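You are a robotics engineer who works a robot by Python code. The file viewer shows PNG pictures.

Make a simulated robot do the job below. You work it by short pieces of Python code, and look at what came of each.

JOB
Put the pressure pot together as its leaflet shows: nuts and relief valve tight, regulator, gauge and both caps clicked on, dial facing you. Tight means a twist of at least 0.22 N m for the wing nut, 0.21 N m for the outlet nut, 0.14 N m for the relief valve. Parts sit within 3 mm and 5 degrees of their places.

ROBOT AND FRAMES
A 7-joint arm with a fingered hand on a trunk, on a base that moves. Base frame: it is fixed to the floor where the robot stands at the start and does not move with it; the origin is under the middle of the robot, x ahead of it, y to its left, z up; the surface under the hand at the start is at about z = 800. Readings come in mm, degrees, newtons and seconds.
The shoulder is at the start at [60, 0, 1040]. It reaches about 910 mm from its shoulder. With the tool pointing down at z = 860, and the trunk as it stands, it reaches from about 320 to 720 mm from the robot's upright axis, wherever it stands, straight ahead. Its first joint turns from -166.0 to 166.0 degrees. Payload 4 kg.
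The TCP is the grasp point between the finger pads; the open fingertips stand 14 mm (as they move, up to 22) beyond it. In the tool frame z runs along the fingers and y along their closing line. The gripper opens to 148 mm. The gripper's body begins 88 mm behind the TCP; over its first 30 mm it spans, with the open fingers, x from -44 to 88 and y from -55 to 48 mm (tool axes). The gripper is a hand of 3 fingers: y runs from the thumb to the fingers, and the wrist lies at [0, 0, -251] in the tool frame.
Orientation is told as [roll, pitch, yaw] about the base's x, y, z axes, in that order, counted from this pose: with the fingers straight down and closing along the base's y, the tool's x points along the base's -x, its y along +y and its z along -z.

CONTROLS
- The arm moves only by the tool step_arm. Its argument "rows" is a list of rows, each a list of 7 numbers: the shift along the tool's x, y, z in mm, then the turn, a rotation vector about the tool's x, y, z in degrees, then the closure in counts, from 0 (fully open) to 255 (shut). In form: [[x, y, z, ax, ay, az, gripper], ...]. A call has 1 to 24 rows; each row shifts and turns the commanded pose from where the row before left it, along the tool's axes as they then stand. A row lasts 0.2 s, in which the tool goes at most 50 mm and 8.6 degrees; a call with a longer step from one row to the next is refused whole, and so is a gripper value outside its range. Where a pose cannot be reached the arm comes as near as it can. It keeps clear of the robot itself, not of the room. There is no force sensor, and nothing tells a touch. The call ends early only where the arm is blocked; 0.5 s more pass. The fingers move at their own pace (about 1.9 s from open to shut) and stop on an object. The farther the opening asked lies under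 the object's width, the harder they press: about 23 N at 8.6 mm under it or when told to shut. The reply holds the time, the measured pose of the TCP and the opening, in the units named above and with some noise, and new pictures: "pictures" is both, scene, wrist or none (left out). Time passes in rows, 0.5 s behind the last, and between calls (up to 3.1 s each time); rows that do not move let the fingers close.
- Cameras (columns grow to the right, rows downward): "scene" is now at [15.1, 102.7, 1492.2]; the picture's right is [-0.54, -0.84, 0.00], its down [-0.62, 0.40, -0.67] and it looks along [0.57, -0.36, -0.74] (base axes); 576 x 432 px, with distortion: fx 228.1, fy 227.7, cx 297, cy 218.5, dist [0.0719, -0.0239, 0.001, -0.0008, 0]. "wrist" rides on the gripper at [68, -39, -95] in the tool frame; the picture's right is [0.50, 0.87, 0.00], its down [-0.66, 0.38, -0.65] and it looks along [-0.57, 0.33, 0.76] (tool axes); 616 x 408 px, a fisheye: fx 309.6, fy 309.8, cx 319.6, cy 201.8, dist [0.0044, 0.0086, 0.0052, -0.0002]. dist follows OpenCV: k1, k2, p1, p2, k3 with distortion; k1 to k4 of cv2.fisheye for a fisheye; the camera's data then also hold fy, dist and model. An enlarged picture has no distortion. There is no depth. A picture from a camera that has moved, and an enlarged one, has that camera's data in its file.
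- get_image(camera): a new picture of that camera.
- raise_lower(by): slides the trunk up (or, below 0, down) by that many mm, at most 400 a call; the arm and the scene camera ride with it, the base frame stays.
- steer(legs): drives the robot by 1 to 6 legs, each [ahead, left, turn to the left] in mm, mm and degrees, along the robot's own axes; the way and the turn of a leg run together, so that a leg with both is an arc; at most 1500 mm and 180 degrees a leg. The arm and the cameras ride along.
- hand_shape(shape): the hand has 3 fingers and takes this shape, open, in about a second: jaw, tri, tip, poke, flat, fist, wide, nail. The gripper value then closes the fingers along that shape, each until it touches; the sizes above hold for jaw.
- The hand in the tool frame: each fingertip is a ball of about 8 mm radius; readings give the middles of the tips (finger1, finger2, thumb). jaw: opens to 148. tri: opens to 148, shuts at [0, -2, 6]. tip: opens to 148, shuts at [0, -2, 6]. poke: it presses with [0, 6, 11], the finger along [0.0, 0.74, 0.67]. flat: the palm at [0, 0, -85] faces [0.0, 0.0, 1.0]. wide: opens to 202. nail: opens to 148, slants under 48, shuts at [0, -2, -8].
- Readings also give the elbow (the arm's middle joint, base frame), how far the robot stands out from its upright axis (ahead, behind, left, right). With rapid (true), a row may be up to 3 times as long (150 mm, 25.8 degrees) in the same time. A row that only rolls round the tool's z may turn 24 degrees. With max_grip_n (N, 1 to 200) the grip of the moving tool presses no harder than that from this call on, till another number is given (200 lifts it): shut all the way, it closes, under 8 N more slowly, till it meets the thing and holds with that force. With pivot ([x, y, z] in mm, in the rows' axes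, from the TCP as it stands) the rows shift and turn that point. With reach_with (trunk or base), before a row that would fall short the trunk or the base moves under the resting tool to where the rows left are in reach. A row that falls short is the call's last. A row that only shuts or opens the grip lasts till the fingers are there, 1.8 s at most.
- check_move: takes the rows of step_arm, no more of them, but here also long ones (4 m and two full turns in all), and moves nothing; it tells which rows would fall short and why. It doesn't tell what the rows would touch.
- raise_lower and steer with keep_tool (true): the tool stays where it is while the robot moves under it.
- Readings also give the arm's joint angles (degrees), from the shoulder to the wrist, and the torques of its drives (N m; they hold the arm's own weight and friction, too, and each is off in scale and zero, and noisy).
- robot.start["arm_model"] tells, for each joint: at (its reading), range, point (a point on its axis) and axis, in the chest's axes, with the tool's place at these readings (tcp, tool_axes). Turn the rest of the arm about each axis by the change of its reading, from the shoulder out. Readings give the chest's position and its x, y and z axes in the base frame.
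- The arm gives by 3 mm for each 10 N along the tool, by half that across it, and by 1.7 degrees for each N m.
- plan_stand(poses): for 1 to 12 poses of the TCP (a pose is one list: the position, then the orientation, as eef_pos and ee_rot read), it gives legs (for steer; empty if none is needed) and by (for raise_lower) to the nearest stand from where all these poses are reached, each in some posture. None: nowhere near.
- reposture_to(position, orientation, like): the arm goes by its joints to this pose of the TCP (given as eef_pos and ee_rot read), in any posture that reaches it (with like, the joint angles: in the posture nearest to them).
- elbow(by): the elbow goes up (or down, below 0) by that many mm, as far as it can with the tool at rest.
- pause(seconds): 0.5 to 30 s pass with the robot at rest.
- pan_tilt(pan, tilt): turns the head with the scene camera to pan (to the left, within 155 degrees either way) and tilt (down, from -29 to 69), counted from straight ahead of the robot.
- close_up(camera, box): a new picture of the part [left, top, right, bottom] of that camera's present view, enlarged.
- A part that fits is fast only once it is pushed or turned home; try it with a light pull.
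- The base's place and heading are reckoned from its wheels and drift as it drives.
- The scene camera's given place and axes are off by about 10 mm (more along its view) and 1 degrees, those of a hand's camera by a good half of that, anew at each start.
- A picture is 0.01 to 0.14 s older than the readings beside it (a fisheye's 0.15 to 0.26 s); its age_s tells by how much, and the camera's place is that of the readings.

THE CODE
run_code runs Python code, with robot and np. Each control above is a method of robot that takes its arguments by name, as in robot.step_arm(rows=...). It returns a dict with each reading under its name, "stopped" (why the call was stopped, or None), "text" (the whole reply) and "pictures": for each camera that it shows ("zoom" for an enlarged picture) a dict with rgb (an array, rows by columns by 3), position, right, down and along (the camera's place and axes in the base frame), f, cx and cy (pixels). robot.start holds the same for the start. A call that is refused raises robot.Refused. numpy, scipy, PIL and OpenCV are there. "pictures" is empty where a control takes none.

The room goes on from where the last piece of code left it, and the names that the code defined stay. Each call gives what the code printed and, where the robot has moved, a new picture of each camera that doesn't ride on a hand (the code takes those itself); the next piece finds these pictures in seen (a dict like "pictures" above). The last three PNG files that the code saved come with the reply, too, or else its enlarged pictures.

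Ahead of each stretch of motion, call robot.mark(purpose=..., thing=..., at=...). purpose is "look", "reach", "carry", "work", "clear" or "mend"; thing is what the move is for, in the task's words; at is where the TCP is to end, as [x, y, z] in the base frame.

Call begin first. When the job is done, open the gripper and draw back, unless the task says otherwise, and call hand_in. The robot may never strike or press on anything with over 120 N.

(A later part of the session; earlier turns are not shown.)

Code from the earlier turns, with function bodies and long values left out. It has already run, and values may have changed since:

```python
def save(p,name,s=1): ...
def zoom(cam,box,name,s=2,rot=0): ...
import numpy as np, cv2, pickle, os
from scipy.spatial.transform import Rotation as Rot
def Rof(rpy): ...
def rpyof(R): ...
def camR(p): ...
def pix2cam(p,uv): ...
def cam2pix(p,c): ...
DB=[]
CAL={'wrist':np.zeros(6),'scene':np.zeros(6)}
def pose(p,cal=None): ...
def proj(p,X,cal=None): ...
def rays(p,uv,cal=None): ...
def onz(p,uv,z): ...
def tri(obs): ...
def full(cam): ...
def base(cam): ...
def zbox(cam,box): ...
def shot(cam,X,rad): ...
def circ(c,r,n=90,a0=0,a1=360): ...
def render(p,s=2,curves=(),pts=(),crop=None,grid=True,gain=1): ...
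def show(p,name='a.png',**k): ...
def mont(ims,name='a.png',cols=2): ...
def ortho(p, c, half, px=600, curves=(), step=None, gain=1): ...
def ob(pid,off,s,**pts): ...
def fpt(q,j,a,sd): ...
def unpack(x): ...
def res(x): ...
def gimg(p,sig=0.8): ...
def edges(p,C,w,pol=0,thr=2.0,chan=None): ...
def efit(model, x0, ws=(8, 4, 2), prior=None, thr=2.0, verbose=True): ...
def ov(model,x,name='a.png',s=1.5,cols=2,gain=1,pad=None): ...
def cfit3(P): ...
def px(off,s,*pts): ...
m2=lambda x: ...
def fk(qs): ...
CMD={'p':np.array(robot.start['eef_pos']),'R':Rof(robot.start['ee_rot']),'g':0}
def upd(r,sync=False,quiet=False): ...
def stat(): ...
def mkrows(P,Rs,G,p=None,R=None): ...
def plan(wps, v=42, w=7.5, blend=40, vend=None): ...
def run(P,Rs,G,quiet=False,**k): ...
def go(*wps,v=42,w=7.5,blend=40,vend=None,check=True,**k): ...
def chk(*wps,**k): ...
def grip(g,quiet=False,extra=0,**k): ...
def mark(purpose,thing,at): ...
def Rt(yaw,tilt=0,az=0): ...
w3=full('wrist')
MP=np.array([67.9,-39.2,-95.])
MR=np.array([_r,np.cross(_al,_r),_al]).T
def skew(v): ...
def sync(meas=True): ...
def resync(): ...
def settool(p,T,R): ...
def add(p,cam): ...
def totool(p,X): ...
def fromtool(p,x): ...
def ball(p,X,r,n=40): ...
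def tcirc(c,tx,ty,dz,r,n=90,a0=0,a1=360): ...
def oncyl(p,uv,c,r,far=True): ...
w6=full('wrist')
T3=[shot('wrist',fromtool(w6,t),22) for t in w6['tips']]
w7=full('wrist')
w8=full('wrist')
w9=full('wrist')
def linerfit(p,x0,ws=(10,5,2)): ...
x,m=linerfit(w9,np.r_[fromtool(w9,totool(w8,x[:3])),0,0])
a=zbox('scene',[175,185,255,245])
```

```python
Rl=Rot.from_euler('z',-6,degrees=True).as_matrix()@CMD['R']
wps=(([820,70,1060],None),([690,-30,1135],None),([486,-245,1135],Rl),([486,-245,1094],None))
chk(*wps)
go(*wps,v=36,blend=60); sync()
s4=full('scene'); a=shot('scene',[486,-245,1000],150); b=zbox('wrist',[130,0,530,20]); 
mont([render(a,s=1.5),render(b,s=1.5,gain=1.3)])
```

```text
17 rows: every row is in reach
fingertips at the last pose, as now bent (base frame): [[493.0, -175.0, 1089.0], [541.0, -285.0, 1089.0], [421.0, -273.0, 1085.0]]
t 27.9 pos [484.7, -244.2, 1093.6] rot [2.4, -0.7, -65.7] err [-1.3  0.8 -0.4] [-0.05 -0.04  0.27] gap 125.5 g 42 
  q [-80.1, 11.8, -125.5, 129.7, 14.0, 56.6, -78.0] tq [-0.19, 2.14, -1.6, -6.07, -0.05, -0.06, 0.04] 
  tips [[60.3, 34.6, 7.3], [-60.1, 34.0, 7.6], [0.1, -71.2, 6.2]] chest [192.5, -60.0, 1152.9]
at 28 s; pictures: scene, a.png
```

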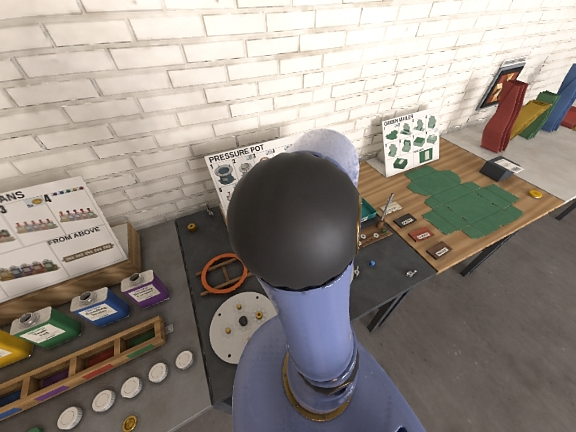

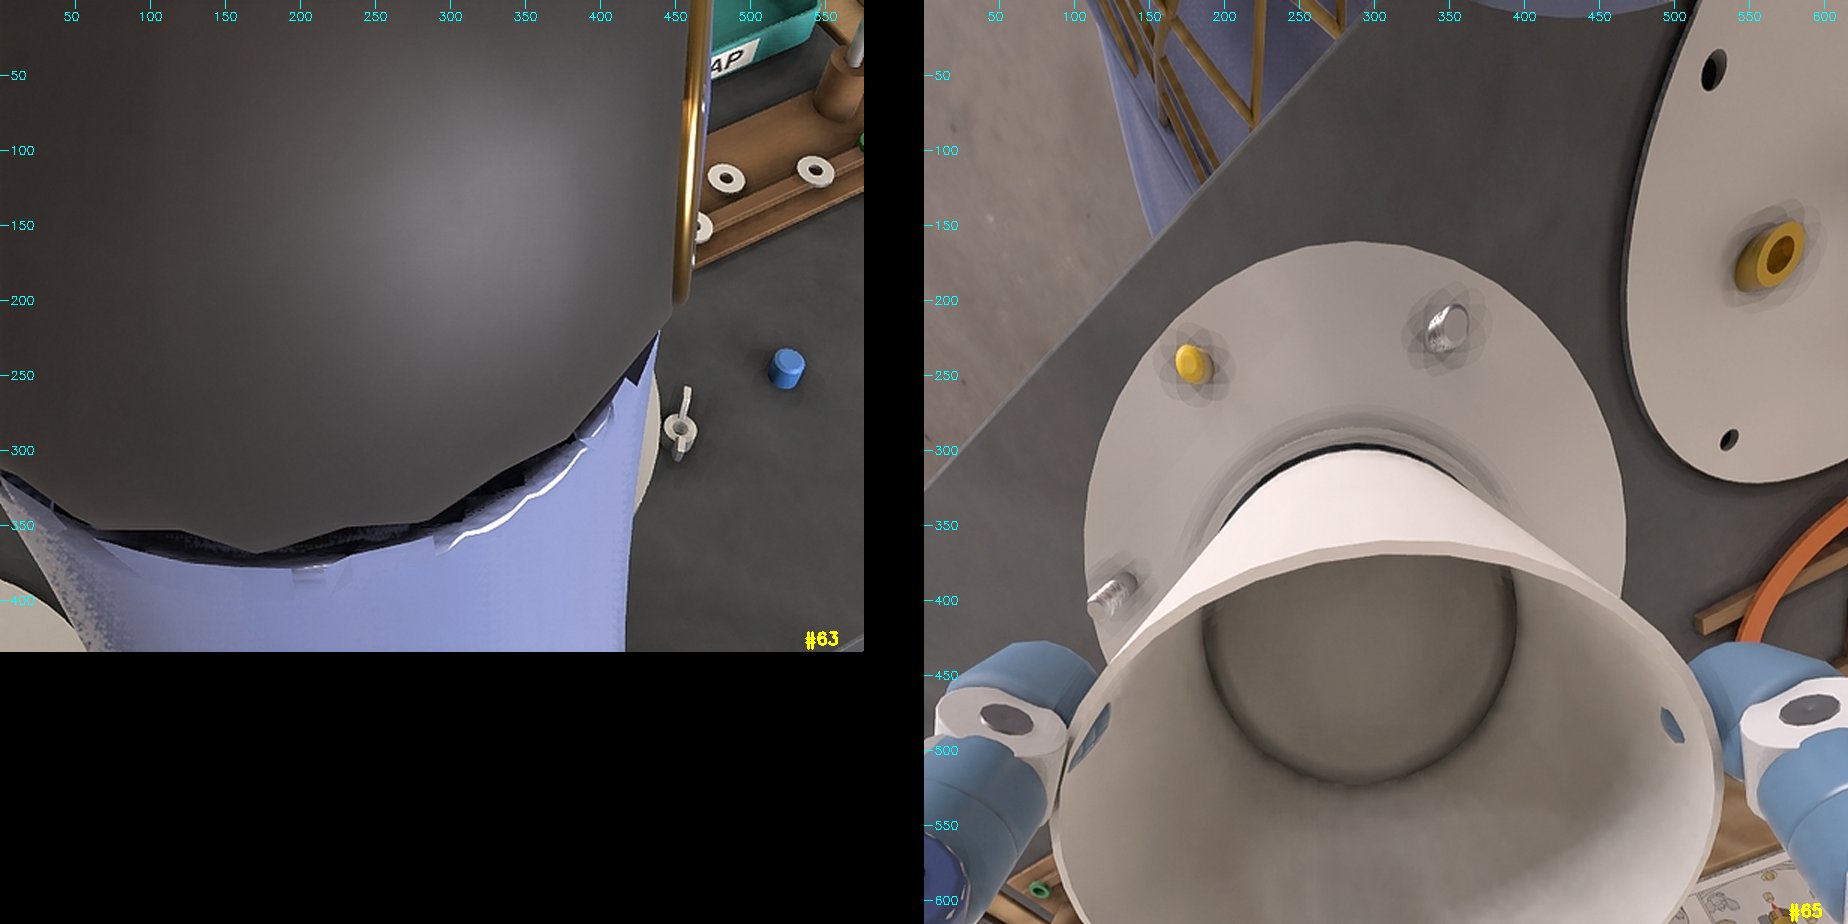

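```python
b=DB[65]; c=zbox('wrist',[230,0,430,10])
def mm(x): 
    return [(b,circ(x[:3],110.3,90,60,260),-1),(b,circ([x[0],x[1],x[2]+3],66.2,30,125,190),1),(c,circ([x[0],x[1],x[2]+3],66.2,30,125,190),1)]
xp=efit(mm,[486,-245,952],ws=(12,6,2))
def ml(x): return [(b,tcirc(x[:3],x[3],x[4],0,65,90,30,290),0),(b,tcirc(x[:3],x[3],x[4],-138.5,62.5,90,230,440),0),(b,tcirc(x[:3],x[3],x[4],-140,65,30,130,185),-1),(c,tcirc(x[:3],x[3],x[4],-140,65,30,130,185),-1)]
xl=efit(ml,np.r_[fromtool(b,[-2.3,-.7,-13.1]),.2,.2],ws=(4,2)); print(totool(b,xl[:3]),'bottom',tcirc(xl[:3],xl[3],xl[4],-140,0,1))
ov(lambda x:mm(xp)+ml(xl),0,'a.png',s=1.5)
```

```text
fit [ 485.47 -247.73  952.33] n 138 of 150 med 0.14 px in 0.99
fit [ 485.52 -247.59 1107.17    0.2    -0.12] n 204 of 240 med 0.31 px in 0.78
[ -2.63  -0.69 -13.34] bottom [[ 485.82 -247.11  967.17]]
at 28 s; pictures: a.png
```

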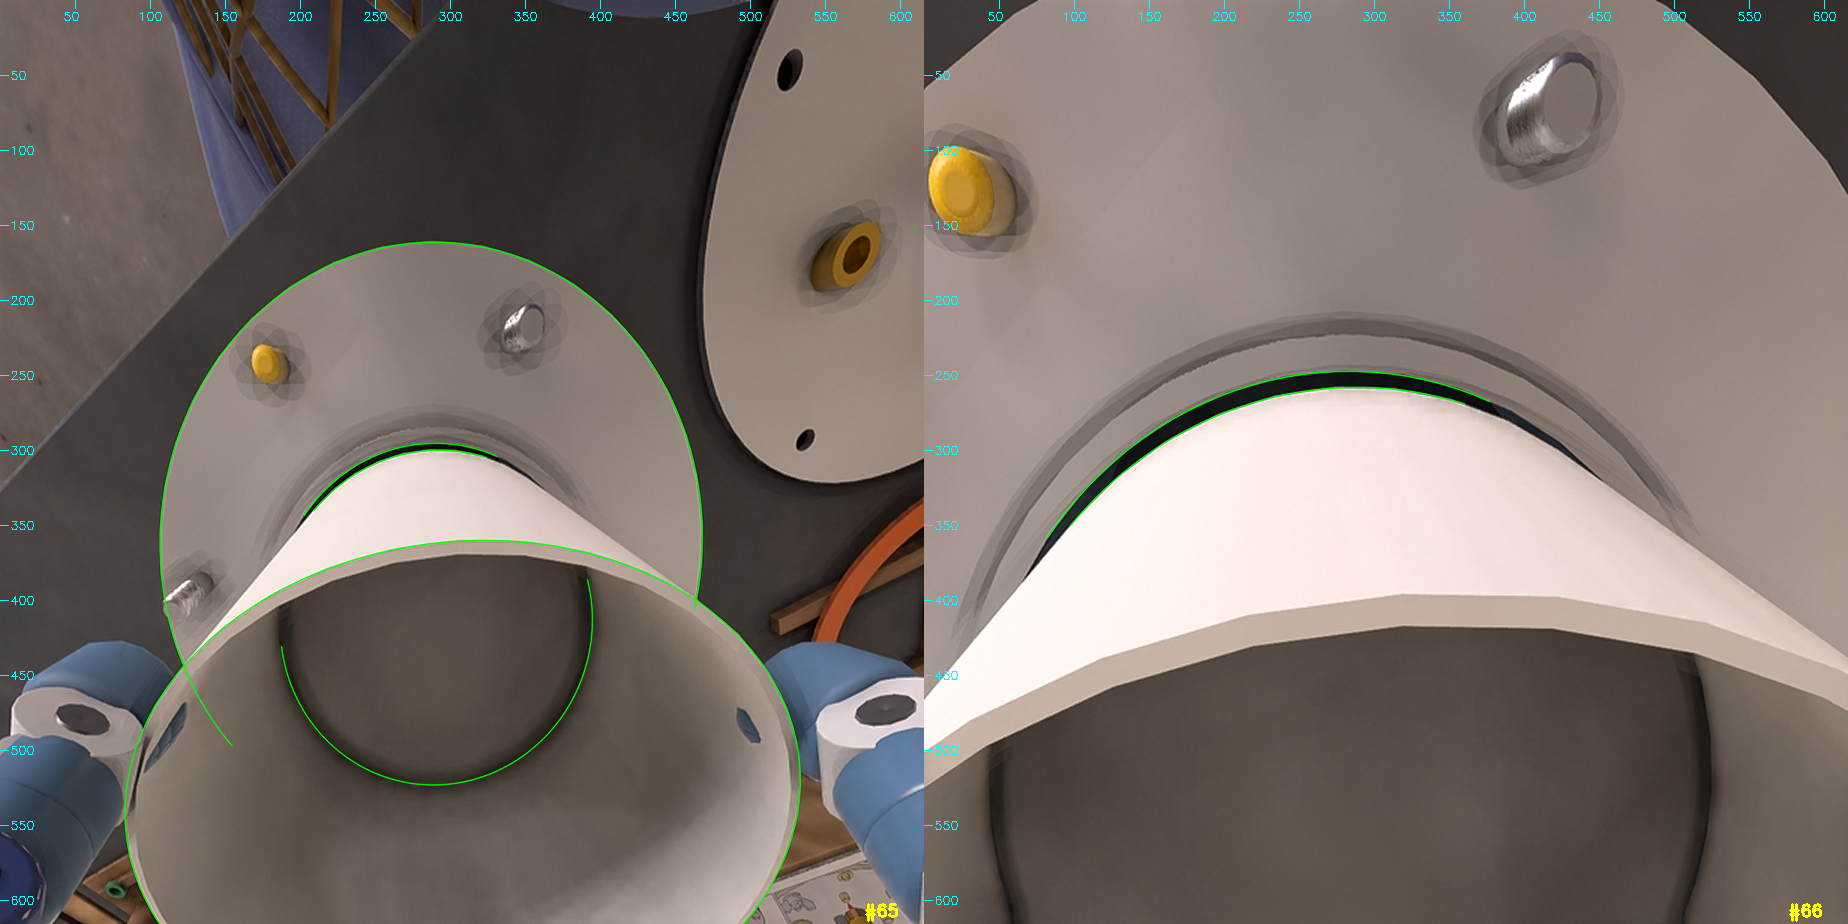

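```python
mark('carry','liner',[485,-245,975])
p0=CMD['p']+[-.2,-.4,0]
go((p0-[0,0,30],None),v=10); sync()
b=zbox('wrist',[130,0,530,20]); c=zbox('wrist',[230,0,430,10])
xp=efit(mm,xp,ws=(12,6,2))
def ml(x): return [(b,tcirc(x[:3],x[3],x[4],0,65,90,30,290),0),(b,tcirc(x[:3],x[3],x[4],-138.5,62.5,90,230,440),0)]
xl=efit(ml,np.r_[fromtool(b,[-2.6,-.7,-13.3]),.2,0],ws=(6,4,2)); print(totool(b,xl[:3]),'bottom',tcirc(xl[:3],xl[3],xl[4],-140,0,1))
mont([render(b,s=1.3),render(c,s=1.3)])
```

```text
t 29.3 pos [485.5, -244.5, 1064.7] rot [2.4, -0.6, -65.7] err [0.05 0.72 0.86] [0.05 0.01 0.24] gap 125.6 g 42 
  q [-78.0, 6.7, -120.8, 132.8, 10.3, 49.6, -73.8] tq [0.12, 2.97, -1.1, -5.98, 0.07, 0.01, -0.06] 
  tips [[60.3, 34.6, 7.3], [-59.9, 35.1, 6.4], [0.1, -71.2, 6.2]] chest [192.4, -60.3, 1153.0] 
fit [ 485.59 -247.03  952.  ] n 134 of 150 med 0.21 px in 0.99
fit [ 485.09 -247.96 1077.66    0.13   -0.41] n 141 of 180 med 0.29 px in 0.82
[ -2.58  -0.99 -13.62] bottom [[ 486.08 -247.64  937.67]]
at 29 s; pictures: scene, a.png
```

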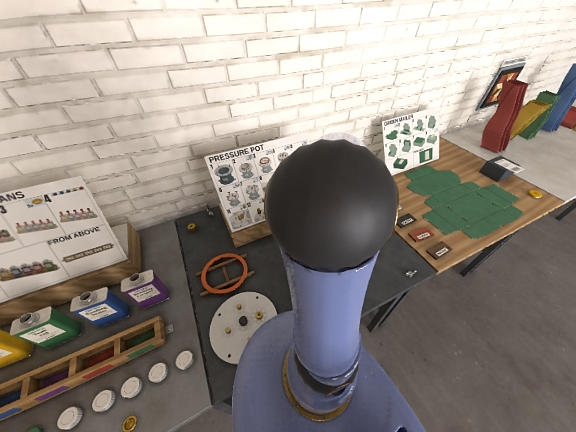

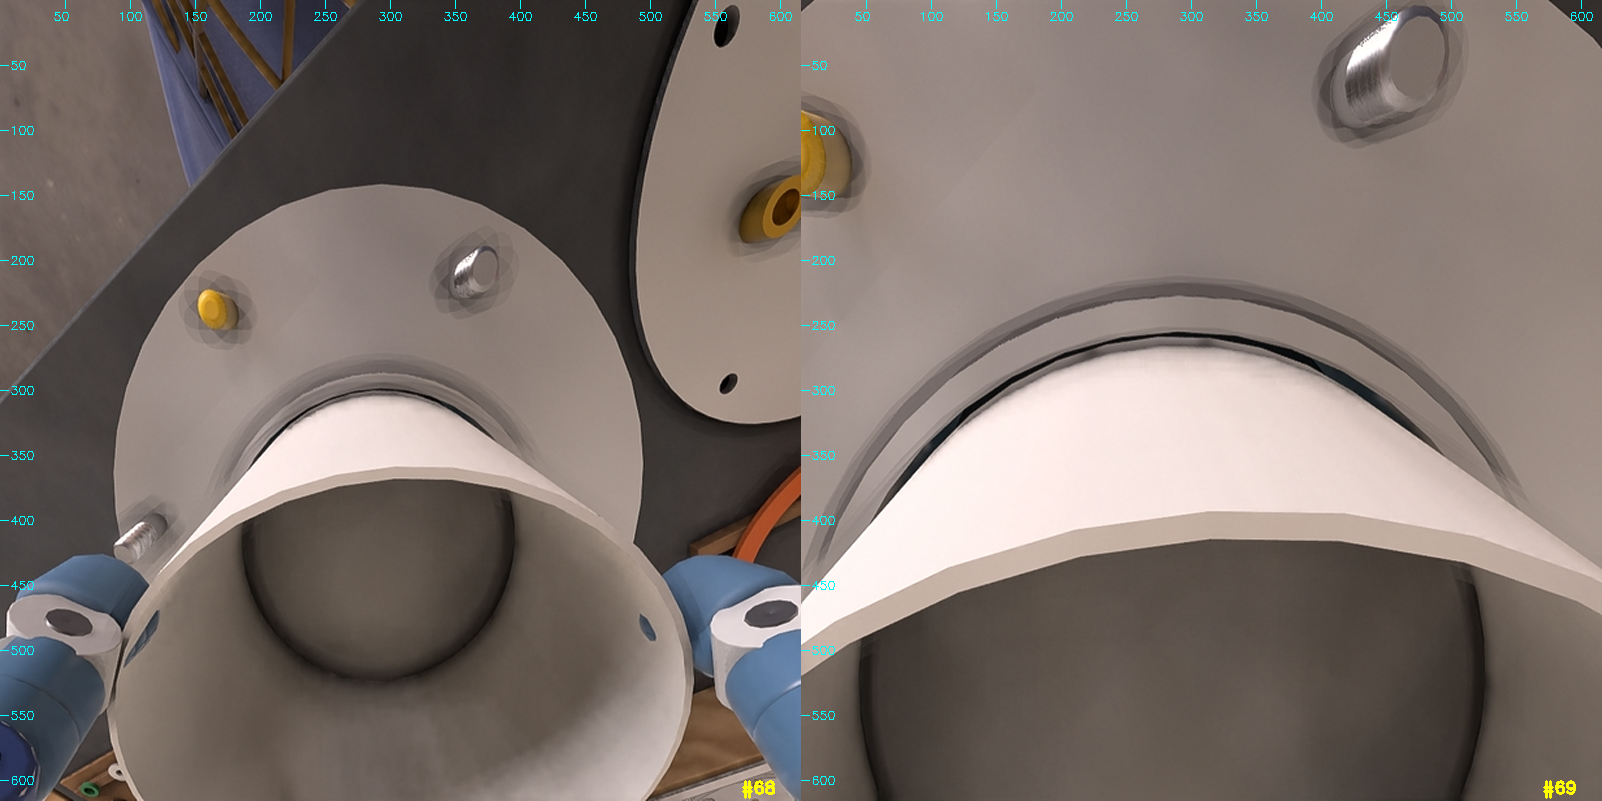

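```python
p1=np.r_[CMD['p'][:2]+[0.1,0.3],975]
chk((p1,None))
go((p1,None),v=22,vend=3); sync()
b=zbox('wrist',[130,0,530,20])
xl=efit(ml,np.r_[fromtool(b,[-2.6,-.7,-13.3]),.2,0],ws=(6,4,2)); print(totool(b,xl[:3]))
grip(42,extra=3,max_grip_n=1)
b2=zbox('wrist',[130,0,530,20])
mont([render(b,s=1.3),render(b2,s=1.3)])
```

```text
4 rows: every row is in reach
fingertips at the last pose, as now bent (base frame): [[492.0, -176.0, 968.0], [542.0, -285.0, 971.0], [421.0, -273.0, 966.0]]
t 30.8 pos [485.5, -245.4, 975.0] rot [2.5, -0.6, -65.8] err [-0.11 -0.58  0.  ] [ 0.09 -0.09  0.11] gap 125.6 g 42 
  q [-87.5, -15.4, -123.2, 139.2, -20.9, 32.3, -43.6] tq [-0.2, 6.5, 1.18, -4.88, -0.08, -0.03, 0.0] 
  tips [[60.3, 34.6, 7.3], [-60.2, 33.5, 5.8], [0.1, -71.2, 6.2]] chest [192.5, -60.4, 1153.0] 
fit [ 485.09 -247.86  988.51    0.17   -0.39] n 149 of 180 med 0.23 px in 0.86
[ -2.58  -1.11 -13.58]
t 32.1 pos [485.4, -245.1, 975.6] rot [2.3, -0.6, -65.8] err [-0.23 -0.15  0.63] [-0.    0.11  0.09] gap 127.0 g 42 
  q [-87.4, -15.3, -123.1, 139.2, -20.7, 32.3, -43.6] tq [0.05, 6.68, 1.3, -4.41, -0.04, 0.01, -0.01] 
  tips [[60.3, 34.6, 7.3], [-59.9, 35.1, 8.1], [0.1, -71.2, 6.2]] chest [192.4, -60.2, 1153.0]
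at 32 s; pictures: scene, a.png
```

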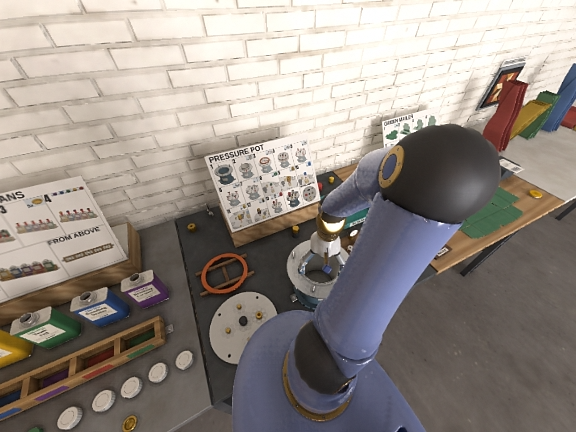

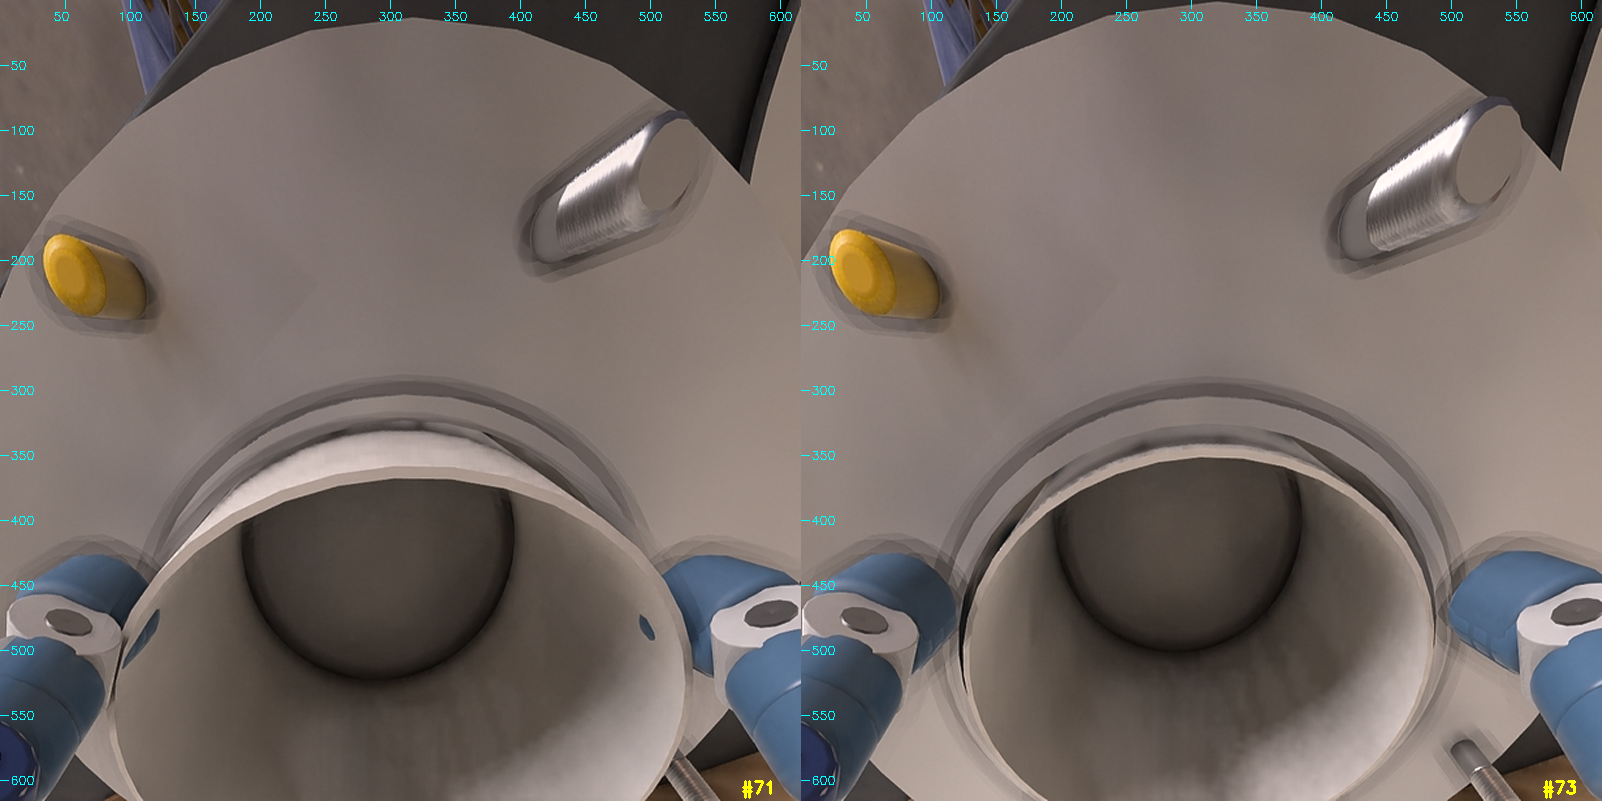

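```python
b=b2; wf=full('wrist')
xl=efit(lambda x:[(b,circ(x[:3],65,90,30,290),0),(b,circ(x[:3]-[0,0,138.5],62.5,90,230,440),0)],[485.5,-247.5,952],ws=(25,12,6,2)); print('liner rim',xl)
c=shot('wrist',[540,-275,953],45); d=shot('scene',[1050,50,810],110); e=shot('scene',[711,27,825],110); f=shot('scene',[503,38,815],125)
show(wf,'a.png',s=2); show(c,'b.png',s=1.6,gain=1.3); show(d,'c.png',s=2,gain=1.5)
print([p['id'] for p in (wf,c,d,e,f)])
```

```text
fit [ 487.62 -247.21  957.25] n 147 of 180 med 0.57 px in 0.56
liner rim [ 487.62 -247.21  957.25]
[74, 75, 77, 78, 79]
at 32 s; pictures: a.png, b.png, c.png
```

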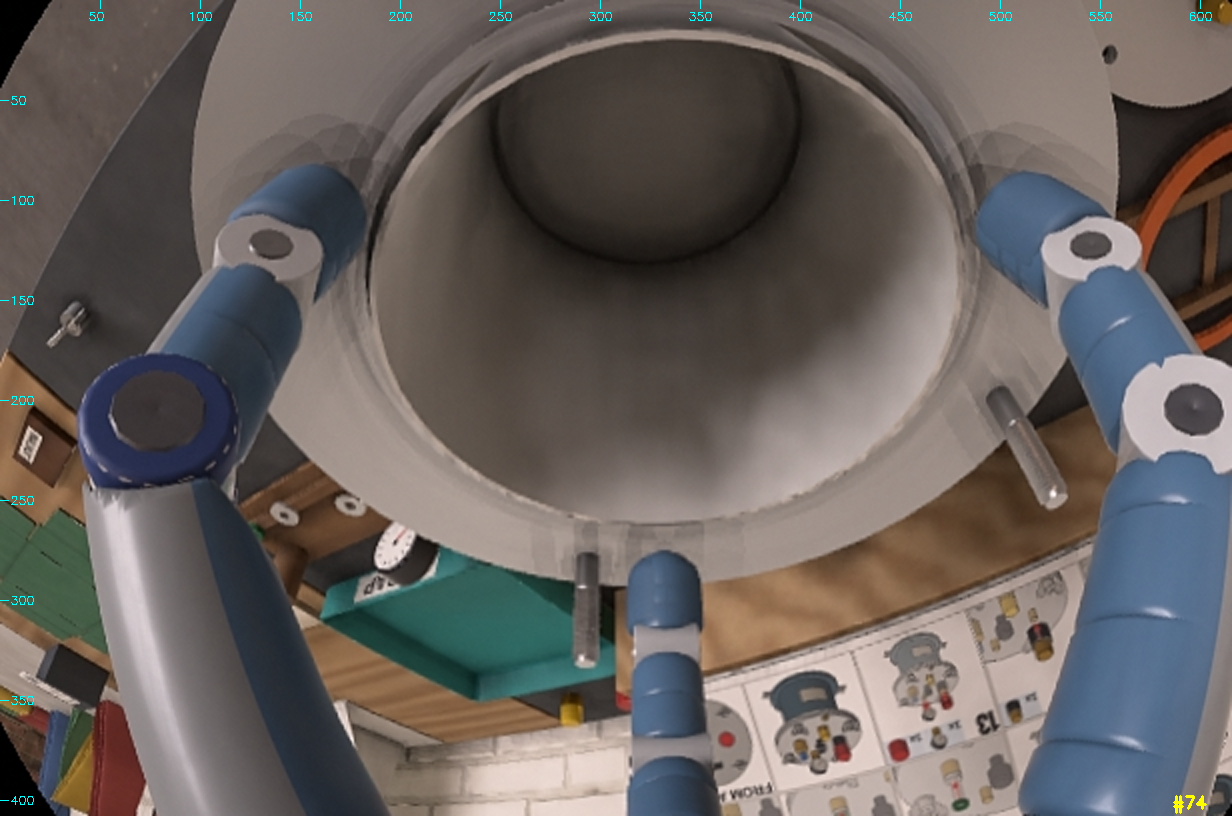

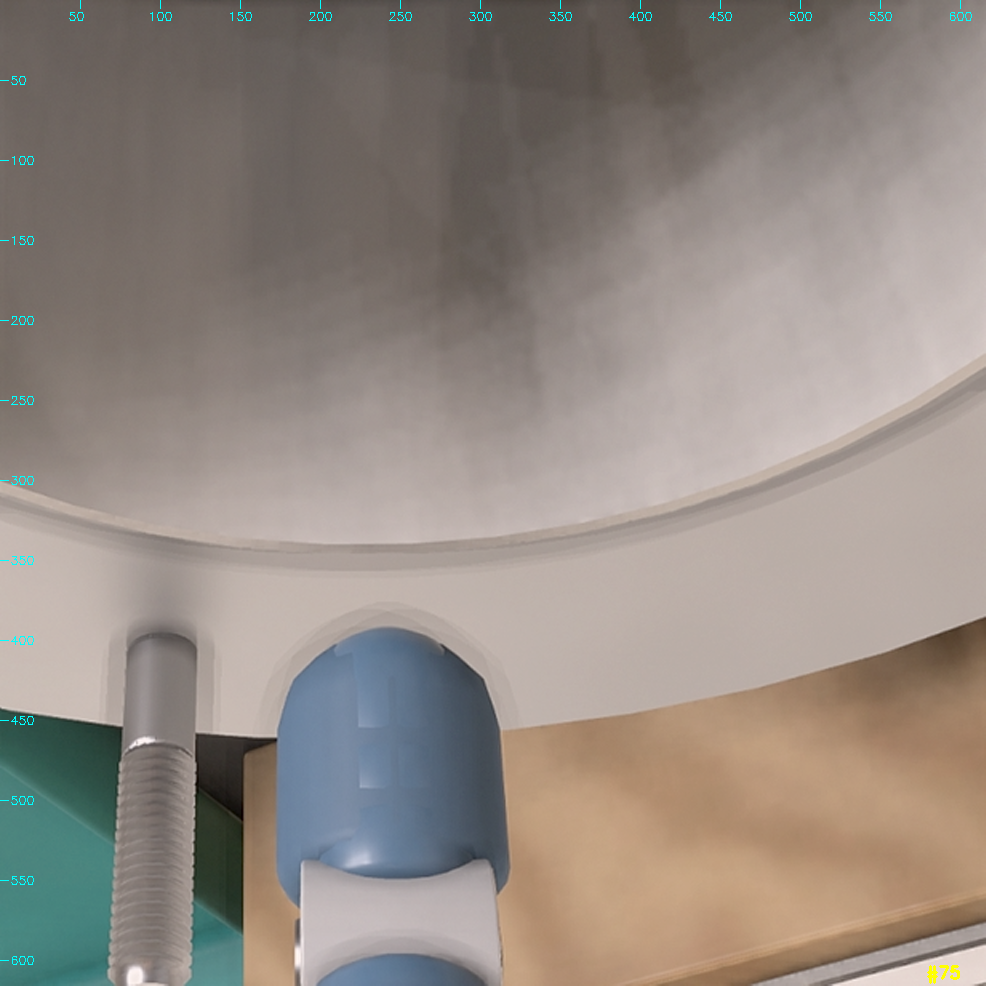

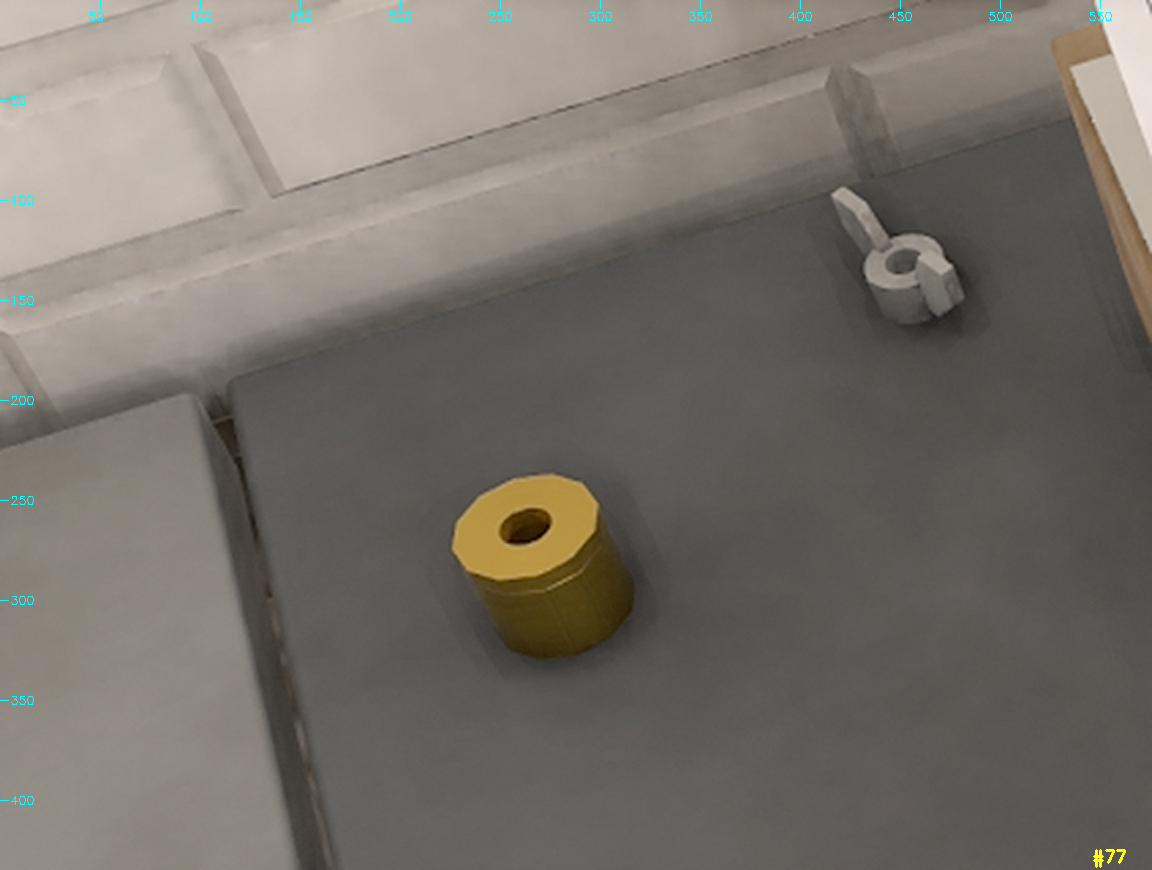

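```python
b=zbox('wrist',[130,0,530,20]); c1=zbox('wrist',[170,60,250,220]); c2=zbox('wrist',[420,40,510,200]); c3=zbox('wrist',[270,0,400,40])
xp=efit(lambda x:[(b,circ(x[:3],110.3,120,0,360),-1),(wf,circ(x[:3],110.3,120,0,360),-1)],xp,ws=(12,6,2))
xl=efit(lambda x:[(p,circ(x[:3],63.4,120),0) for p in (b,wf)],[486.5,-247.5,955],ws=(8,4,2)); print('liner rim',xl)
cs=[circ(xp+[0,0,3],66.2),circ(xp+[0,0,3],69.5),circ(xl,63.4)]
mont([render(p,s=1.3,gain=1.2) for p in (b,c1,c2,c3)],'a.png')
mont([render(p,s=1.3,gain=1.2,curves=cs) for p in (b,c1,c2,c3)],'b.png')
```

```text
fit [ 485.82 -246.17  953.19] n 98 of 240 med 0.31 px in 0.88
fit [ 487.74 -247.4   959.3 ] n 192 of 240 med 0.35 px in 0.76
liner rim [ 487.74 -247.4   959.3 ]
at 32 s; pictures: a.png, b.png
```

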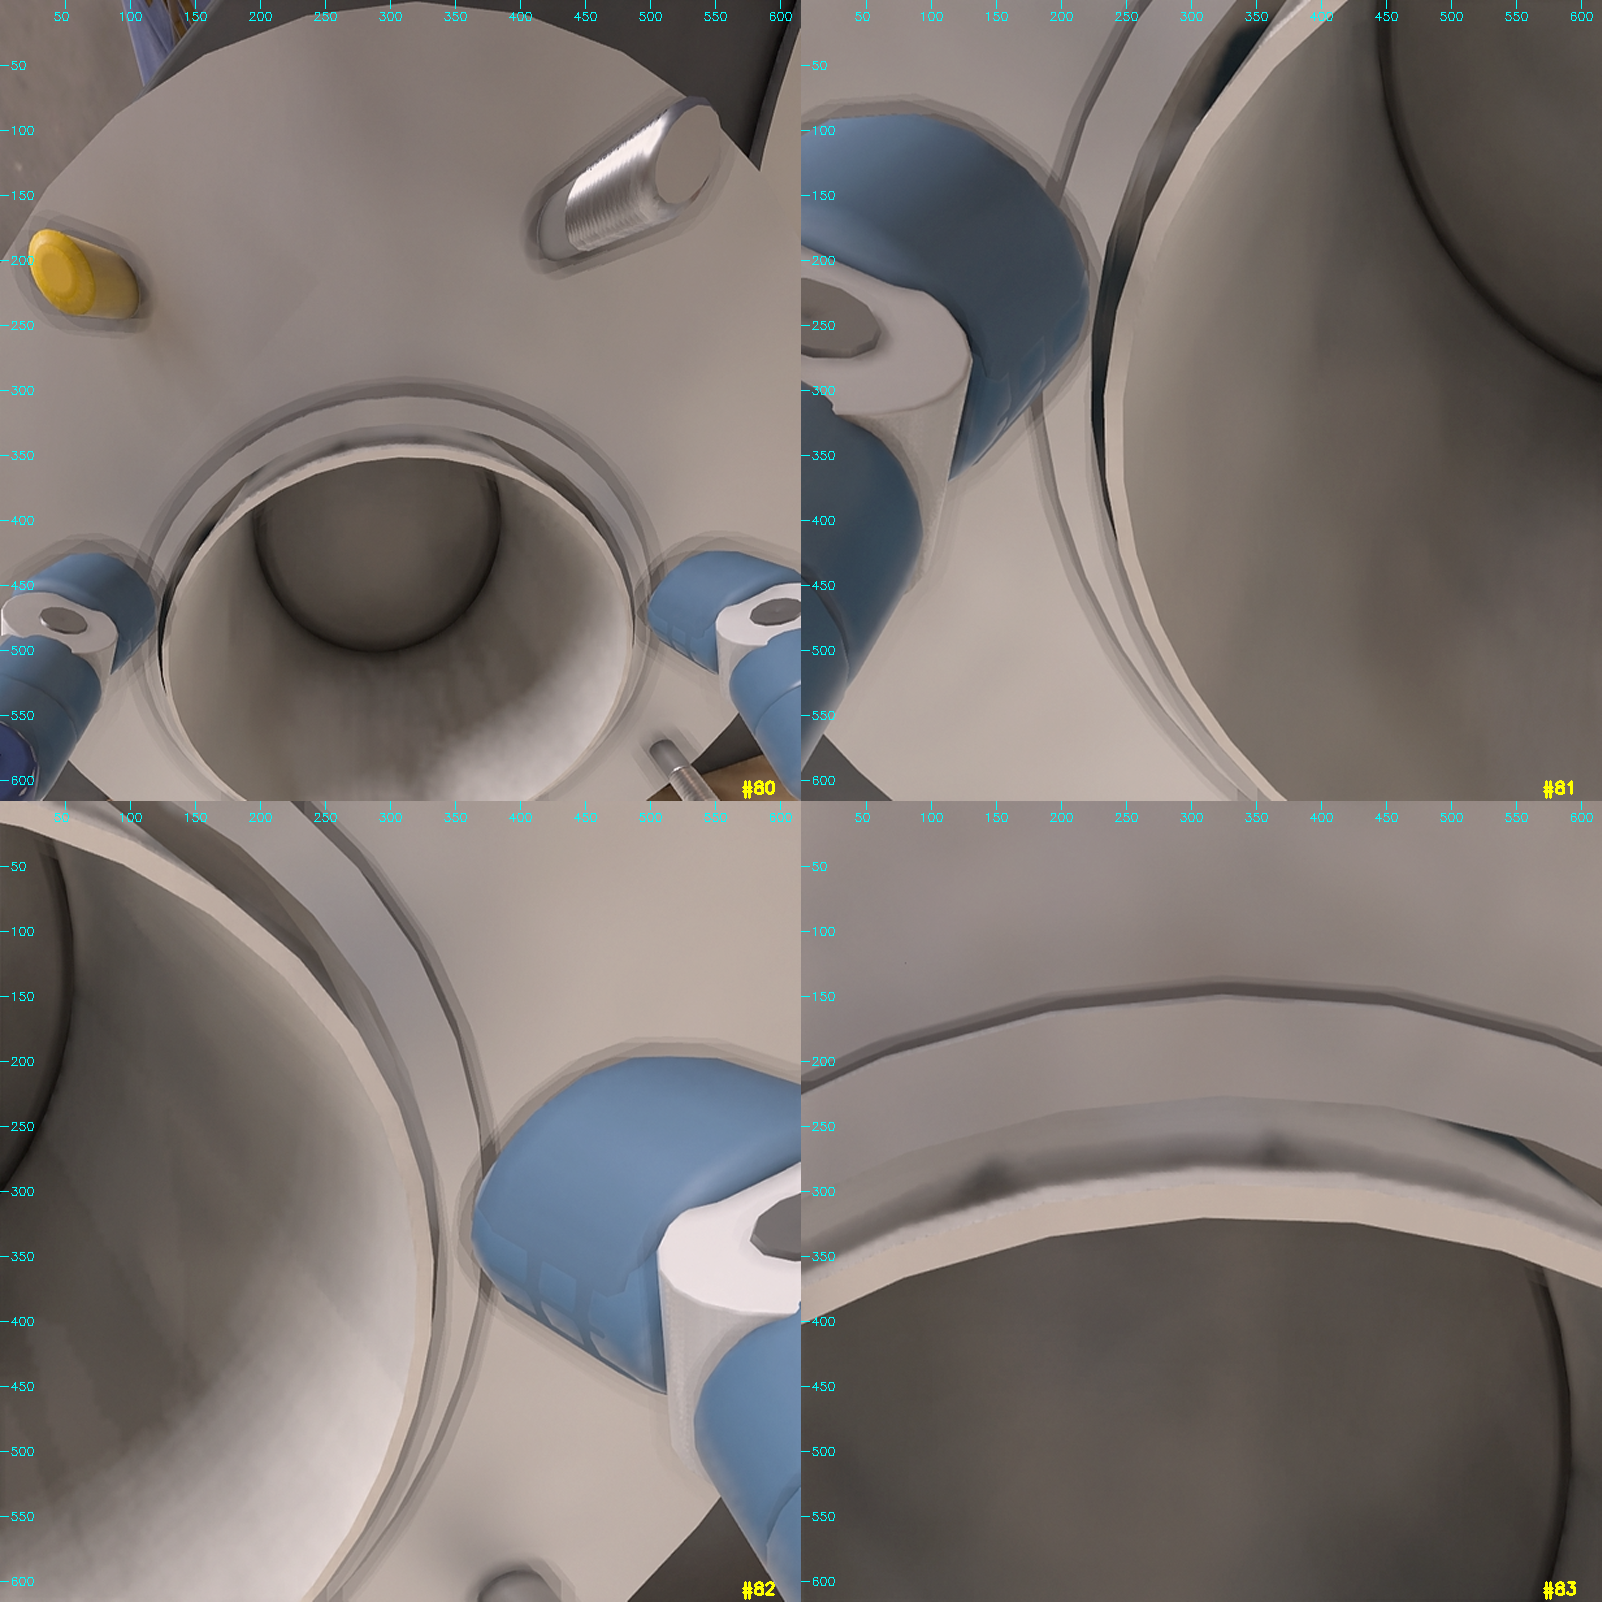

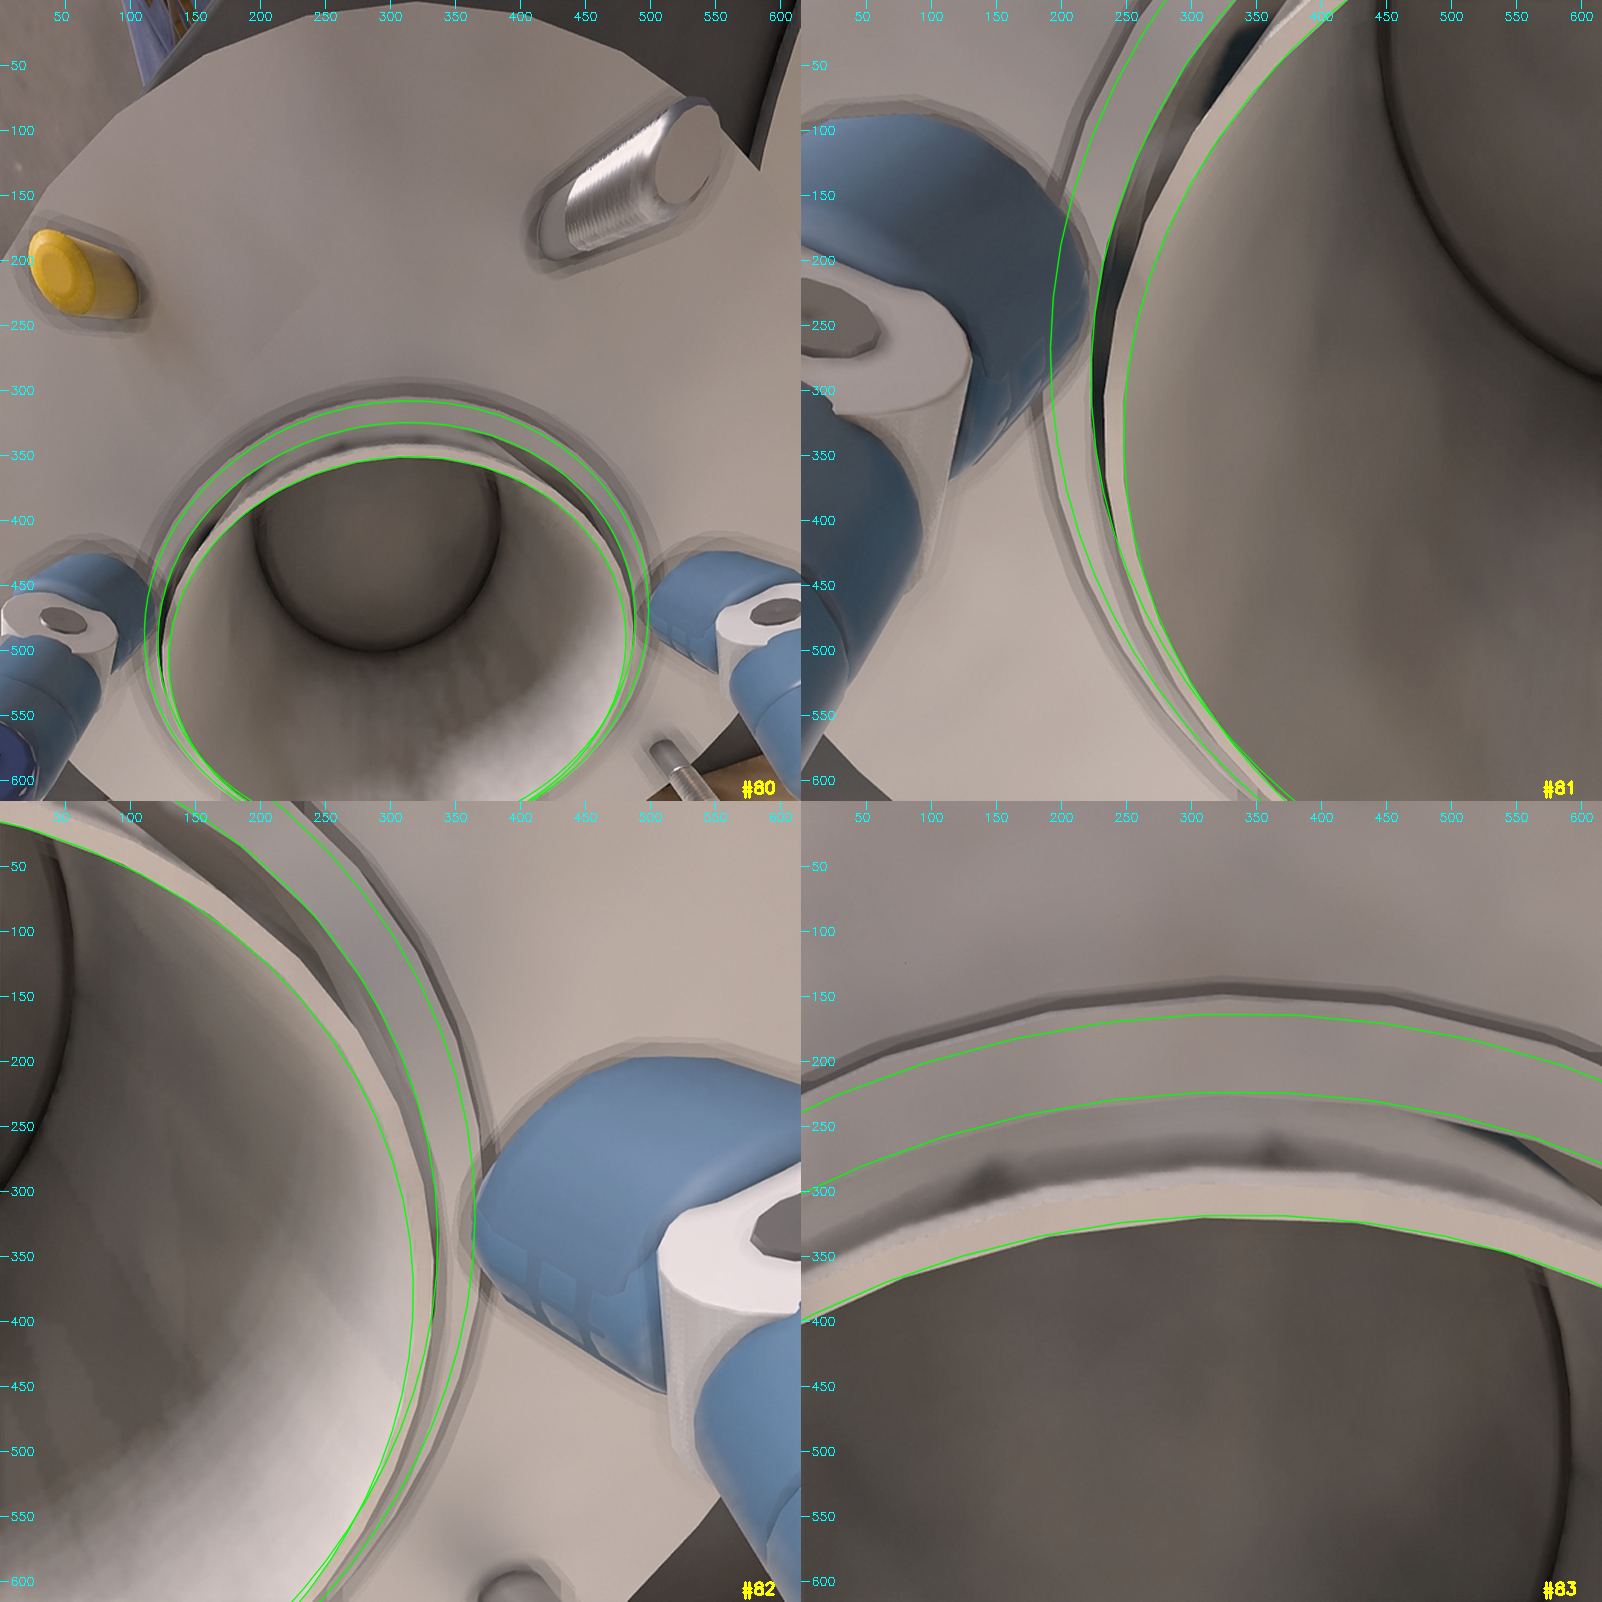

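```python
p=DB[28]
pts=px((0,0),2,(405,280),(440,470),(540,610),(670,648),(800,590),(890,450),(912,300),(880,130),(450,95))
for z in (805,810,815,820): print(z,np.array(cfit3(onz(p,pts,z))))
print(efit(lambda x:[(p,circ(x[:3],110.3,120),-1),(p,circ([x[0],x[1],x[3]],x[4],120),1)],[486,-246,952,955,66.2],ws=(8,4,2)))
a=shot('scene',[486,-246,953],100); show(a,'a.png',s=2)
```

```text
805 [ 485.9  -245.69   67.12]
810 [ 485.78 -245.51   66.5 ]
815 [ 485.67 -245.34   65.89]
820 [ 485.55 -245.16   65.27]
fit [ 486.96 -245.11  951.42  956.47   65.81] n 166 of 240 med 0.12 px in 1.00
[ 486.96 -245.11  951.42  956.47   65.81]
at 32 s; pictures: a.png
```

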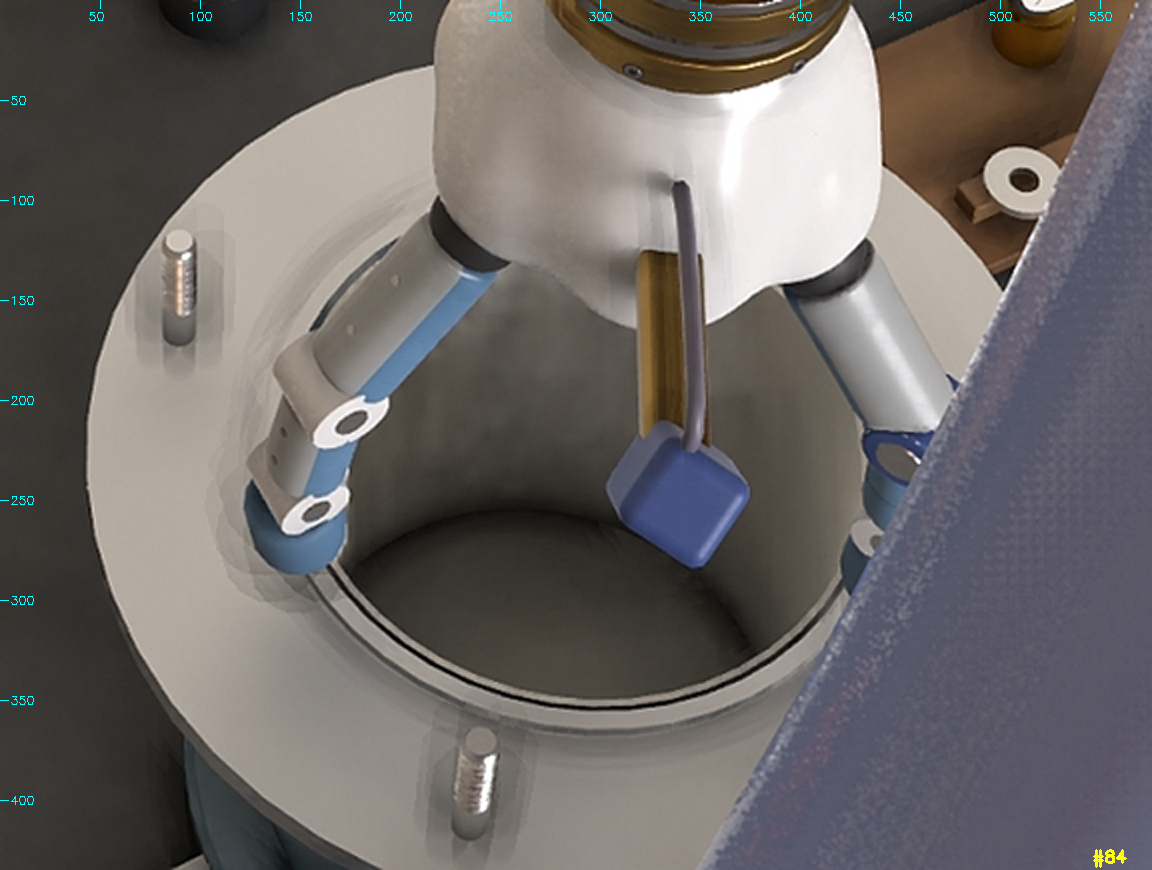

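```python
lib6=r'''
PC={}   # per-pose corrections (cam,n) -> [rotvec deg (world), shift mm]
EP={}   # pose counter range -> epoch transform
def epoch_of(n):
    e=0
    for k,n0 in enumerate(EPN):
        if n>=n0: e=k
    return e
def rv(v):
    t=np.radians(np.asarray(v,float)); a=np.linalg.norm(t)
    if a<1e-12: return np.eye(3)
    K=skew(t/a); return np.eye(3)+np.sin(a)*K+(1-np.cos(a))*K@K
def pose(p,cal=None):
    c=(cal or CAL)[p['cam']]
    if '_R' not in p: p['_R']=camR(p)
    R=p['_R']; o=np.array(p['position'])+R@c[3:]; R=R@rv(c[:3])
    k=PC.get((p['cam'],p['n']))
    if k is not None:
        Q=rv(k[:3]); t=p.get('T',o); o=t+Q@(o-t)+k[3:]; R=Q@R
    e=EP.get(epoch_of(p['n']))
    if e is not None:
        Q=rv([0,0,e[2]]); c0=np.array([486,-246,0.]); o=c0+Q@(o-c0)+[e[0],e[1],0]; R=Q@R
    return o,R
'''
open('lib6.py','w').write(lib6); exec(lib6)
EPN=[0,DB[24]['n']]
for p in DB: print(p['id'],p['cam'][0],p['n'],'Z' if 'model' not in p else 'F',end=' | ')
G0=efit(lambda x:[(p,circ(x[:3],x[3],60,-60,60),0) for p in (DB[34],DB[35],DB[78])]+[(p,circ(x[:3],x[4],60,120,240),0) for p in (DB[34],DB[35],DB[78])],[715,25,822,84.5,70.5],ws=(10,5,2))
LD=efit(lambda x:[(p,circ(x[:3],x[3],120),-1) for p in (DB[29],DB[30],DB[79])],[504,37,811,110.3],ws=(10,5,2))
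for p in (DB[30],DB[79]): print(onz(p,proj(p,[[561.2,-35,813.5],[576,97,813.5],[444.2,112,813.5],[429.4,-20.2,813.5],[405.6,49.5,813.5]]),LD[2]))
mont([ortho(DB[30],LD[:3],120,px=800),ortho(DB[78],G0[:3],100,px=800,curves=[circ(G0[:3],G0[3]),circ(G0[:3],G0[4])])])
```

```text
0 s 0 F | 1 w 0 F | 2 s 0 Z | 3 w 0 Z | 4 s 0 Z | 5 w 0 Z | 6 s 0 Z | 7 w 0 Z | 8 s 0 Z | 9 s 0 Z | 10 w 0 Z | 11 w 0 Z | 12 s 0 Z | 13 w 0 Z | 14 s 0 Z | 15 s 0 Z | 16 s 0 Z | 17 s 1 F | 18 w 1 F | 19 s 1 Z | 20 w 1 Z | 21 s 1 Z | 22 w 1 Z | 23 w 1 Z | 24 s 2 F | 25 w 2 F | 26 s 2 Z | 27 w 2 Z | 28 w 2 Z | 29 s 2 Z | 30 w 2 Z | 31 s 2 Z | 32 s 2 Z | 33 w 2 Z | 34 s 2 Z | 35 w 2 Z | 36 w 2 Z | 37 s 3 F | 38 w 3 F | 39 s 3 Z | 40 s 3 Z | 41 s 3 Z | 42 w 3 Z | 43 w 3 Z | 44 w 3 Z | 45 w 4 F | 46 w 4 Z | 47 w 4 F | 48 w 6 F | 49 s 6 F | 50 s 6 Z | 51 w 6 Z | 52 w 6 Z | 53 w 9 F | 54 w 9 Z | 55 w 9 Z | 56 w 9 Z | 57 w 10 F | 58 w 11 F | 59 w 12 F | 60 s 12 F | 61 s 12 Z | 62 s 13 F | 63 s 13 Z | 64 w 13 F | 65 w 13 Z | 66 w 13 Z | 67 w 14 F | 68 w 14 Z | 69 w 14 Z | 70 w 15 F | 71 w 15 Z | 72 w 16 F | 73 w 16 Z | 74 w 16 F | 75 w 16 Z | 76 s 16 F | 77 s 16 Z | 78 s 16 Z | 79 s 16 Z | 80 w 16 Z | 81 w 16 Z | 82 w 16 Z | 83 w 16 Z | 84 s 16 Z | fit [719.05  24.82 817.9   84.98  71.56] n 328 of 360 med 0.17 px in 0.85
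fit [505.57  37.91 809.89 110.37] n 262 of 360 med 0.29 px in 0.79
[[561.79 -33.71 809.89]
 [576.69  99.18 809.89]
 [444.01 114.28 809.89]
 [429.11 -18.81 809.89]
 [405.15  51.36 809.89]]
[[562.83 -35.35 809.89]
 [577.7   97.24 809.89]
 [445.3  112.31 809.89]
 [430.44 -20.48 809.89]
 [406.53  49.53 809.89]]
at 32 s; pictures: a.png
```

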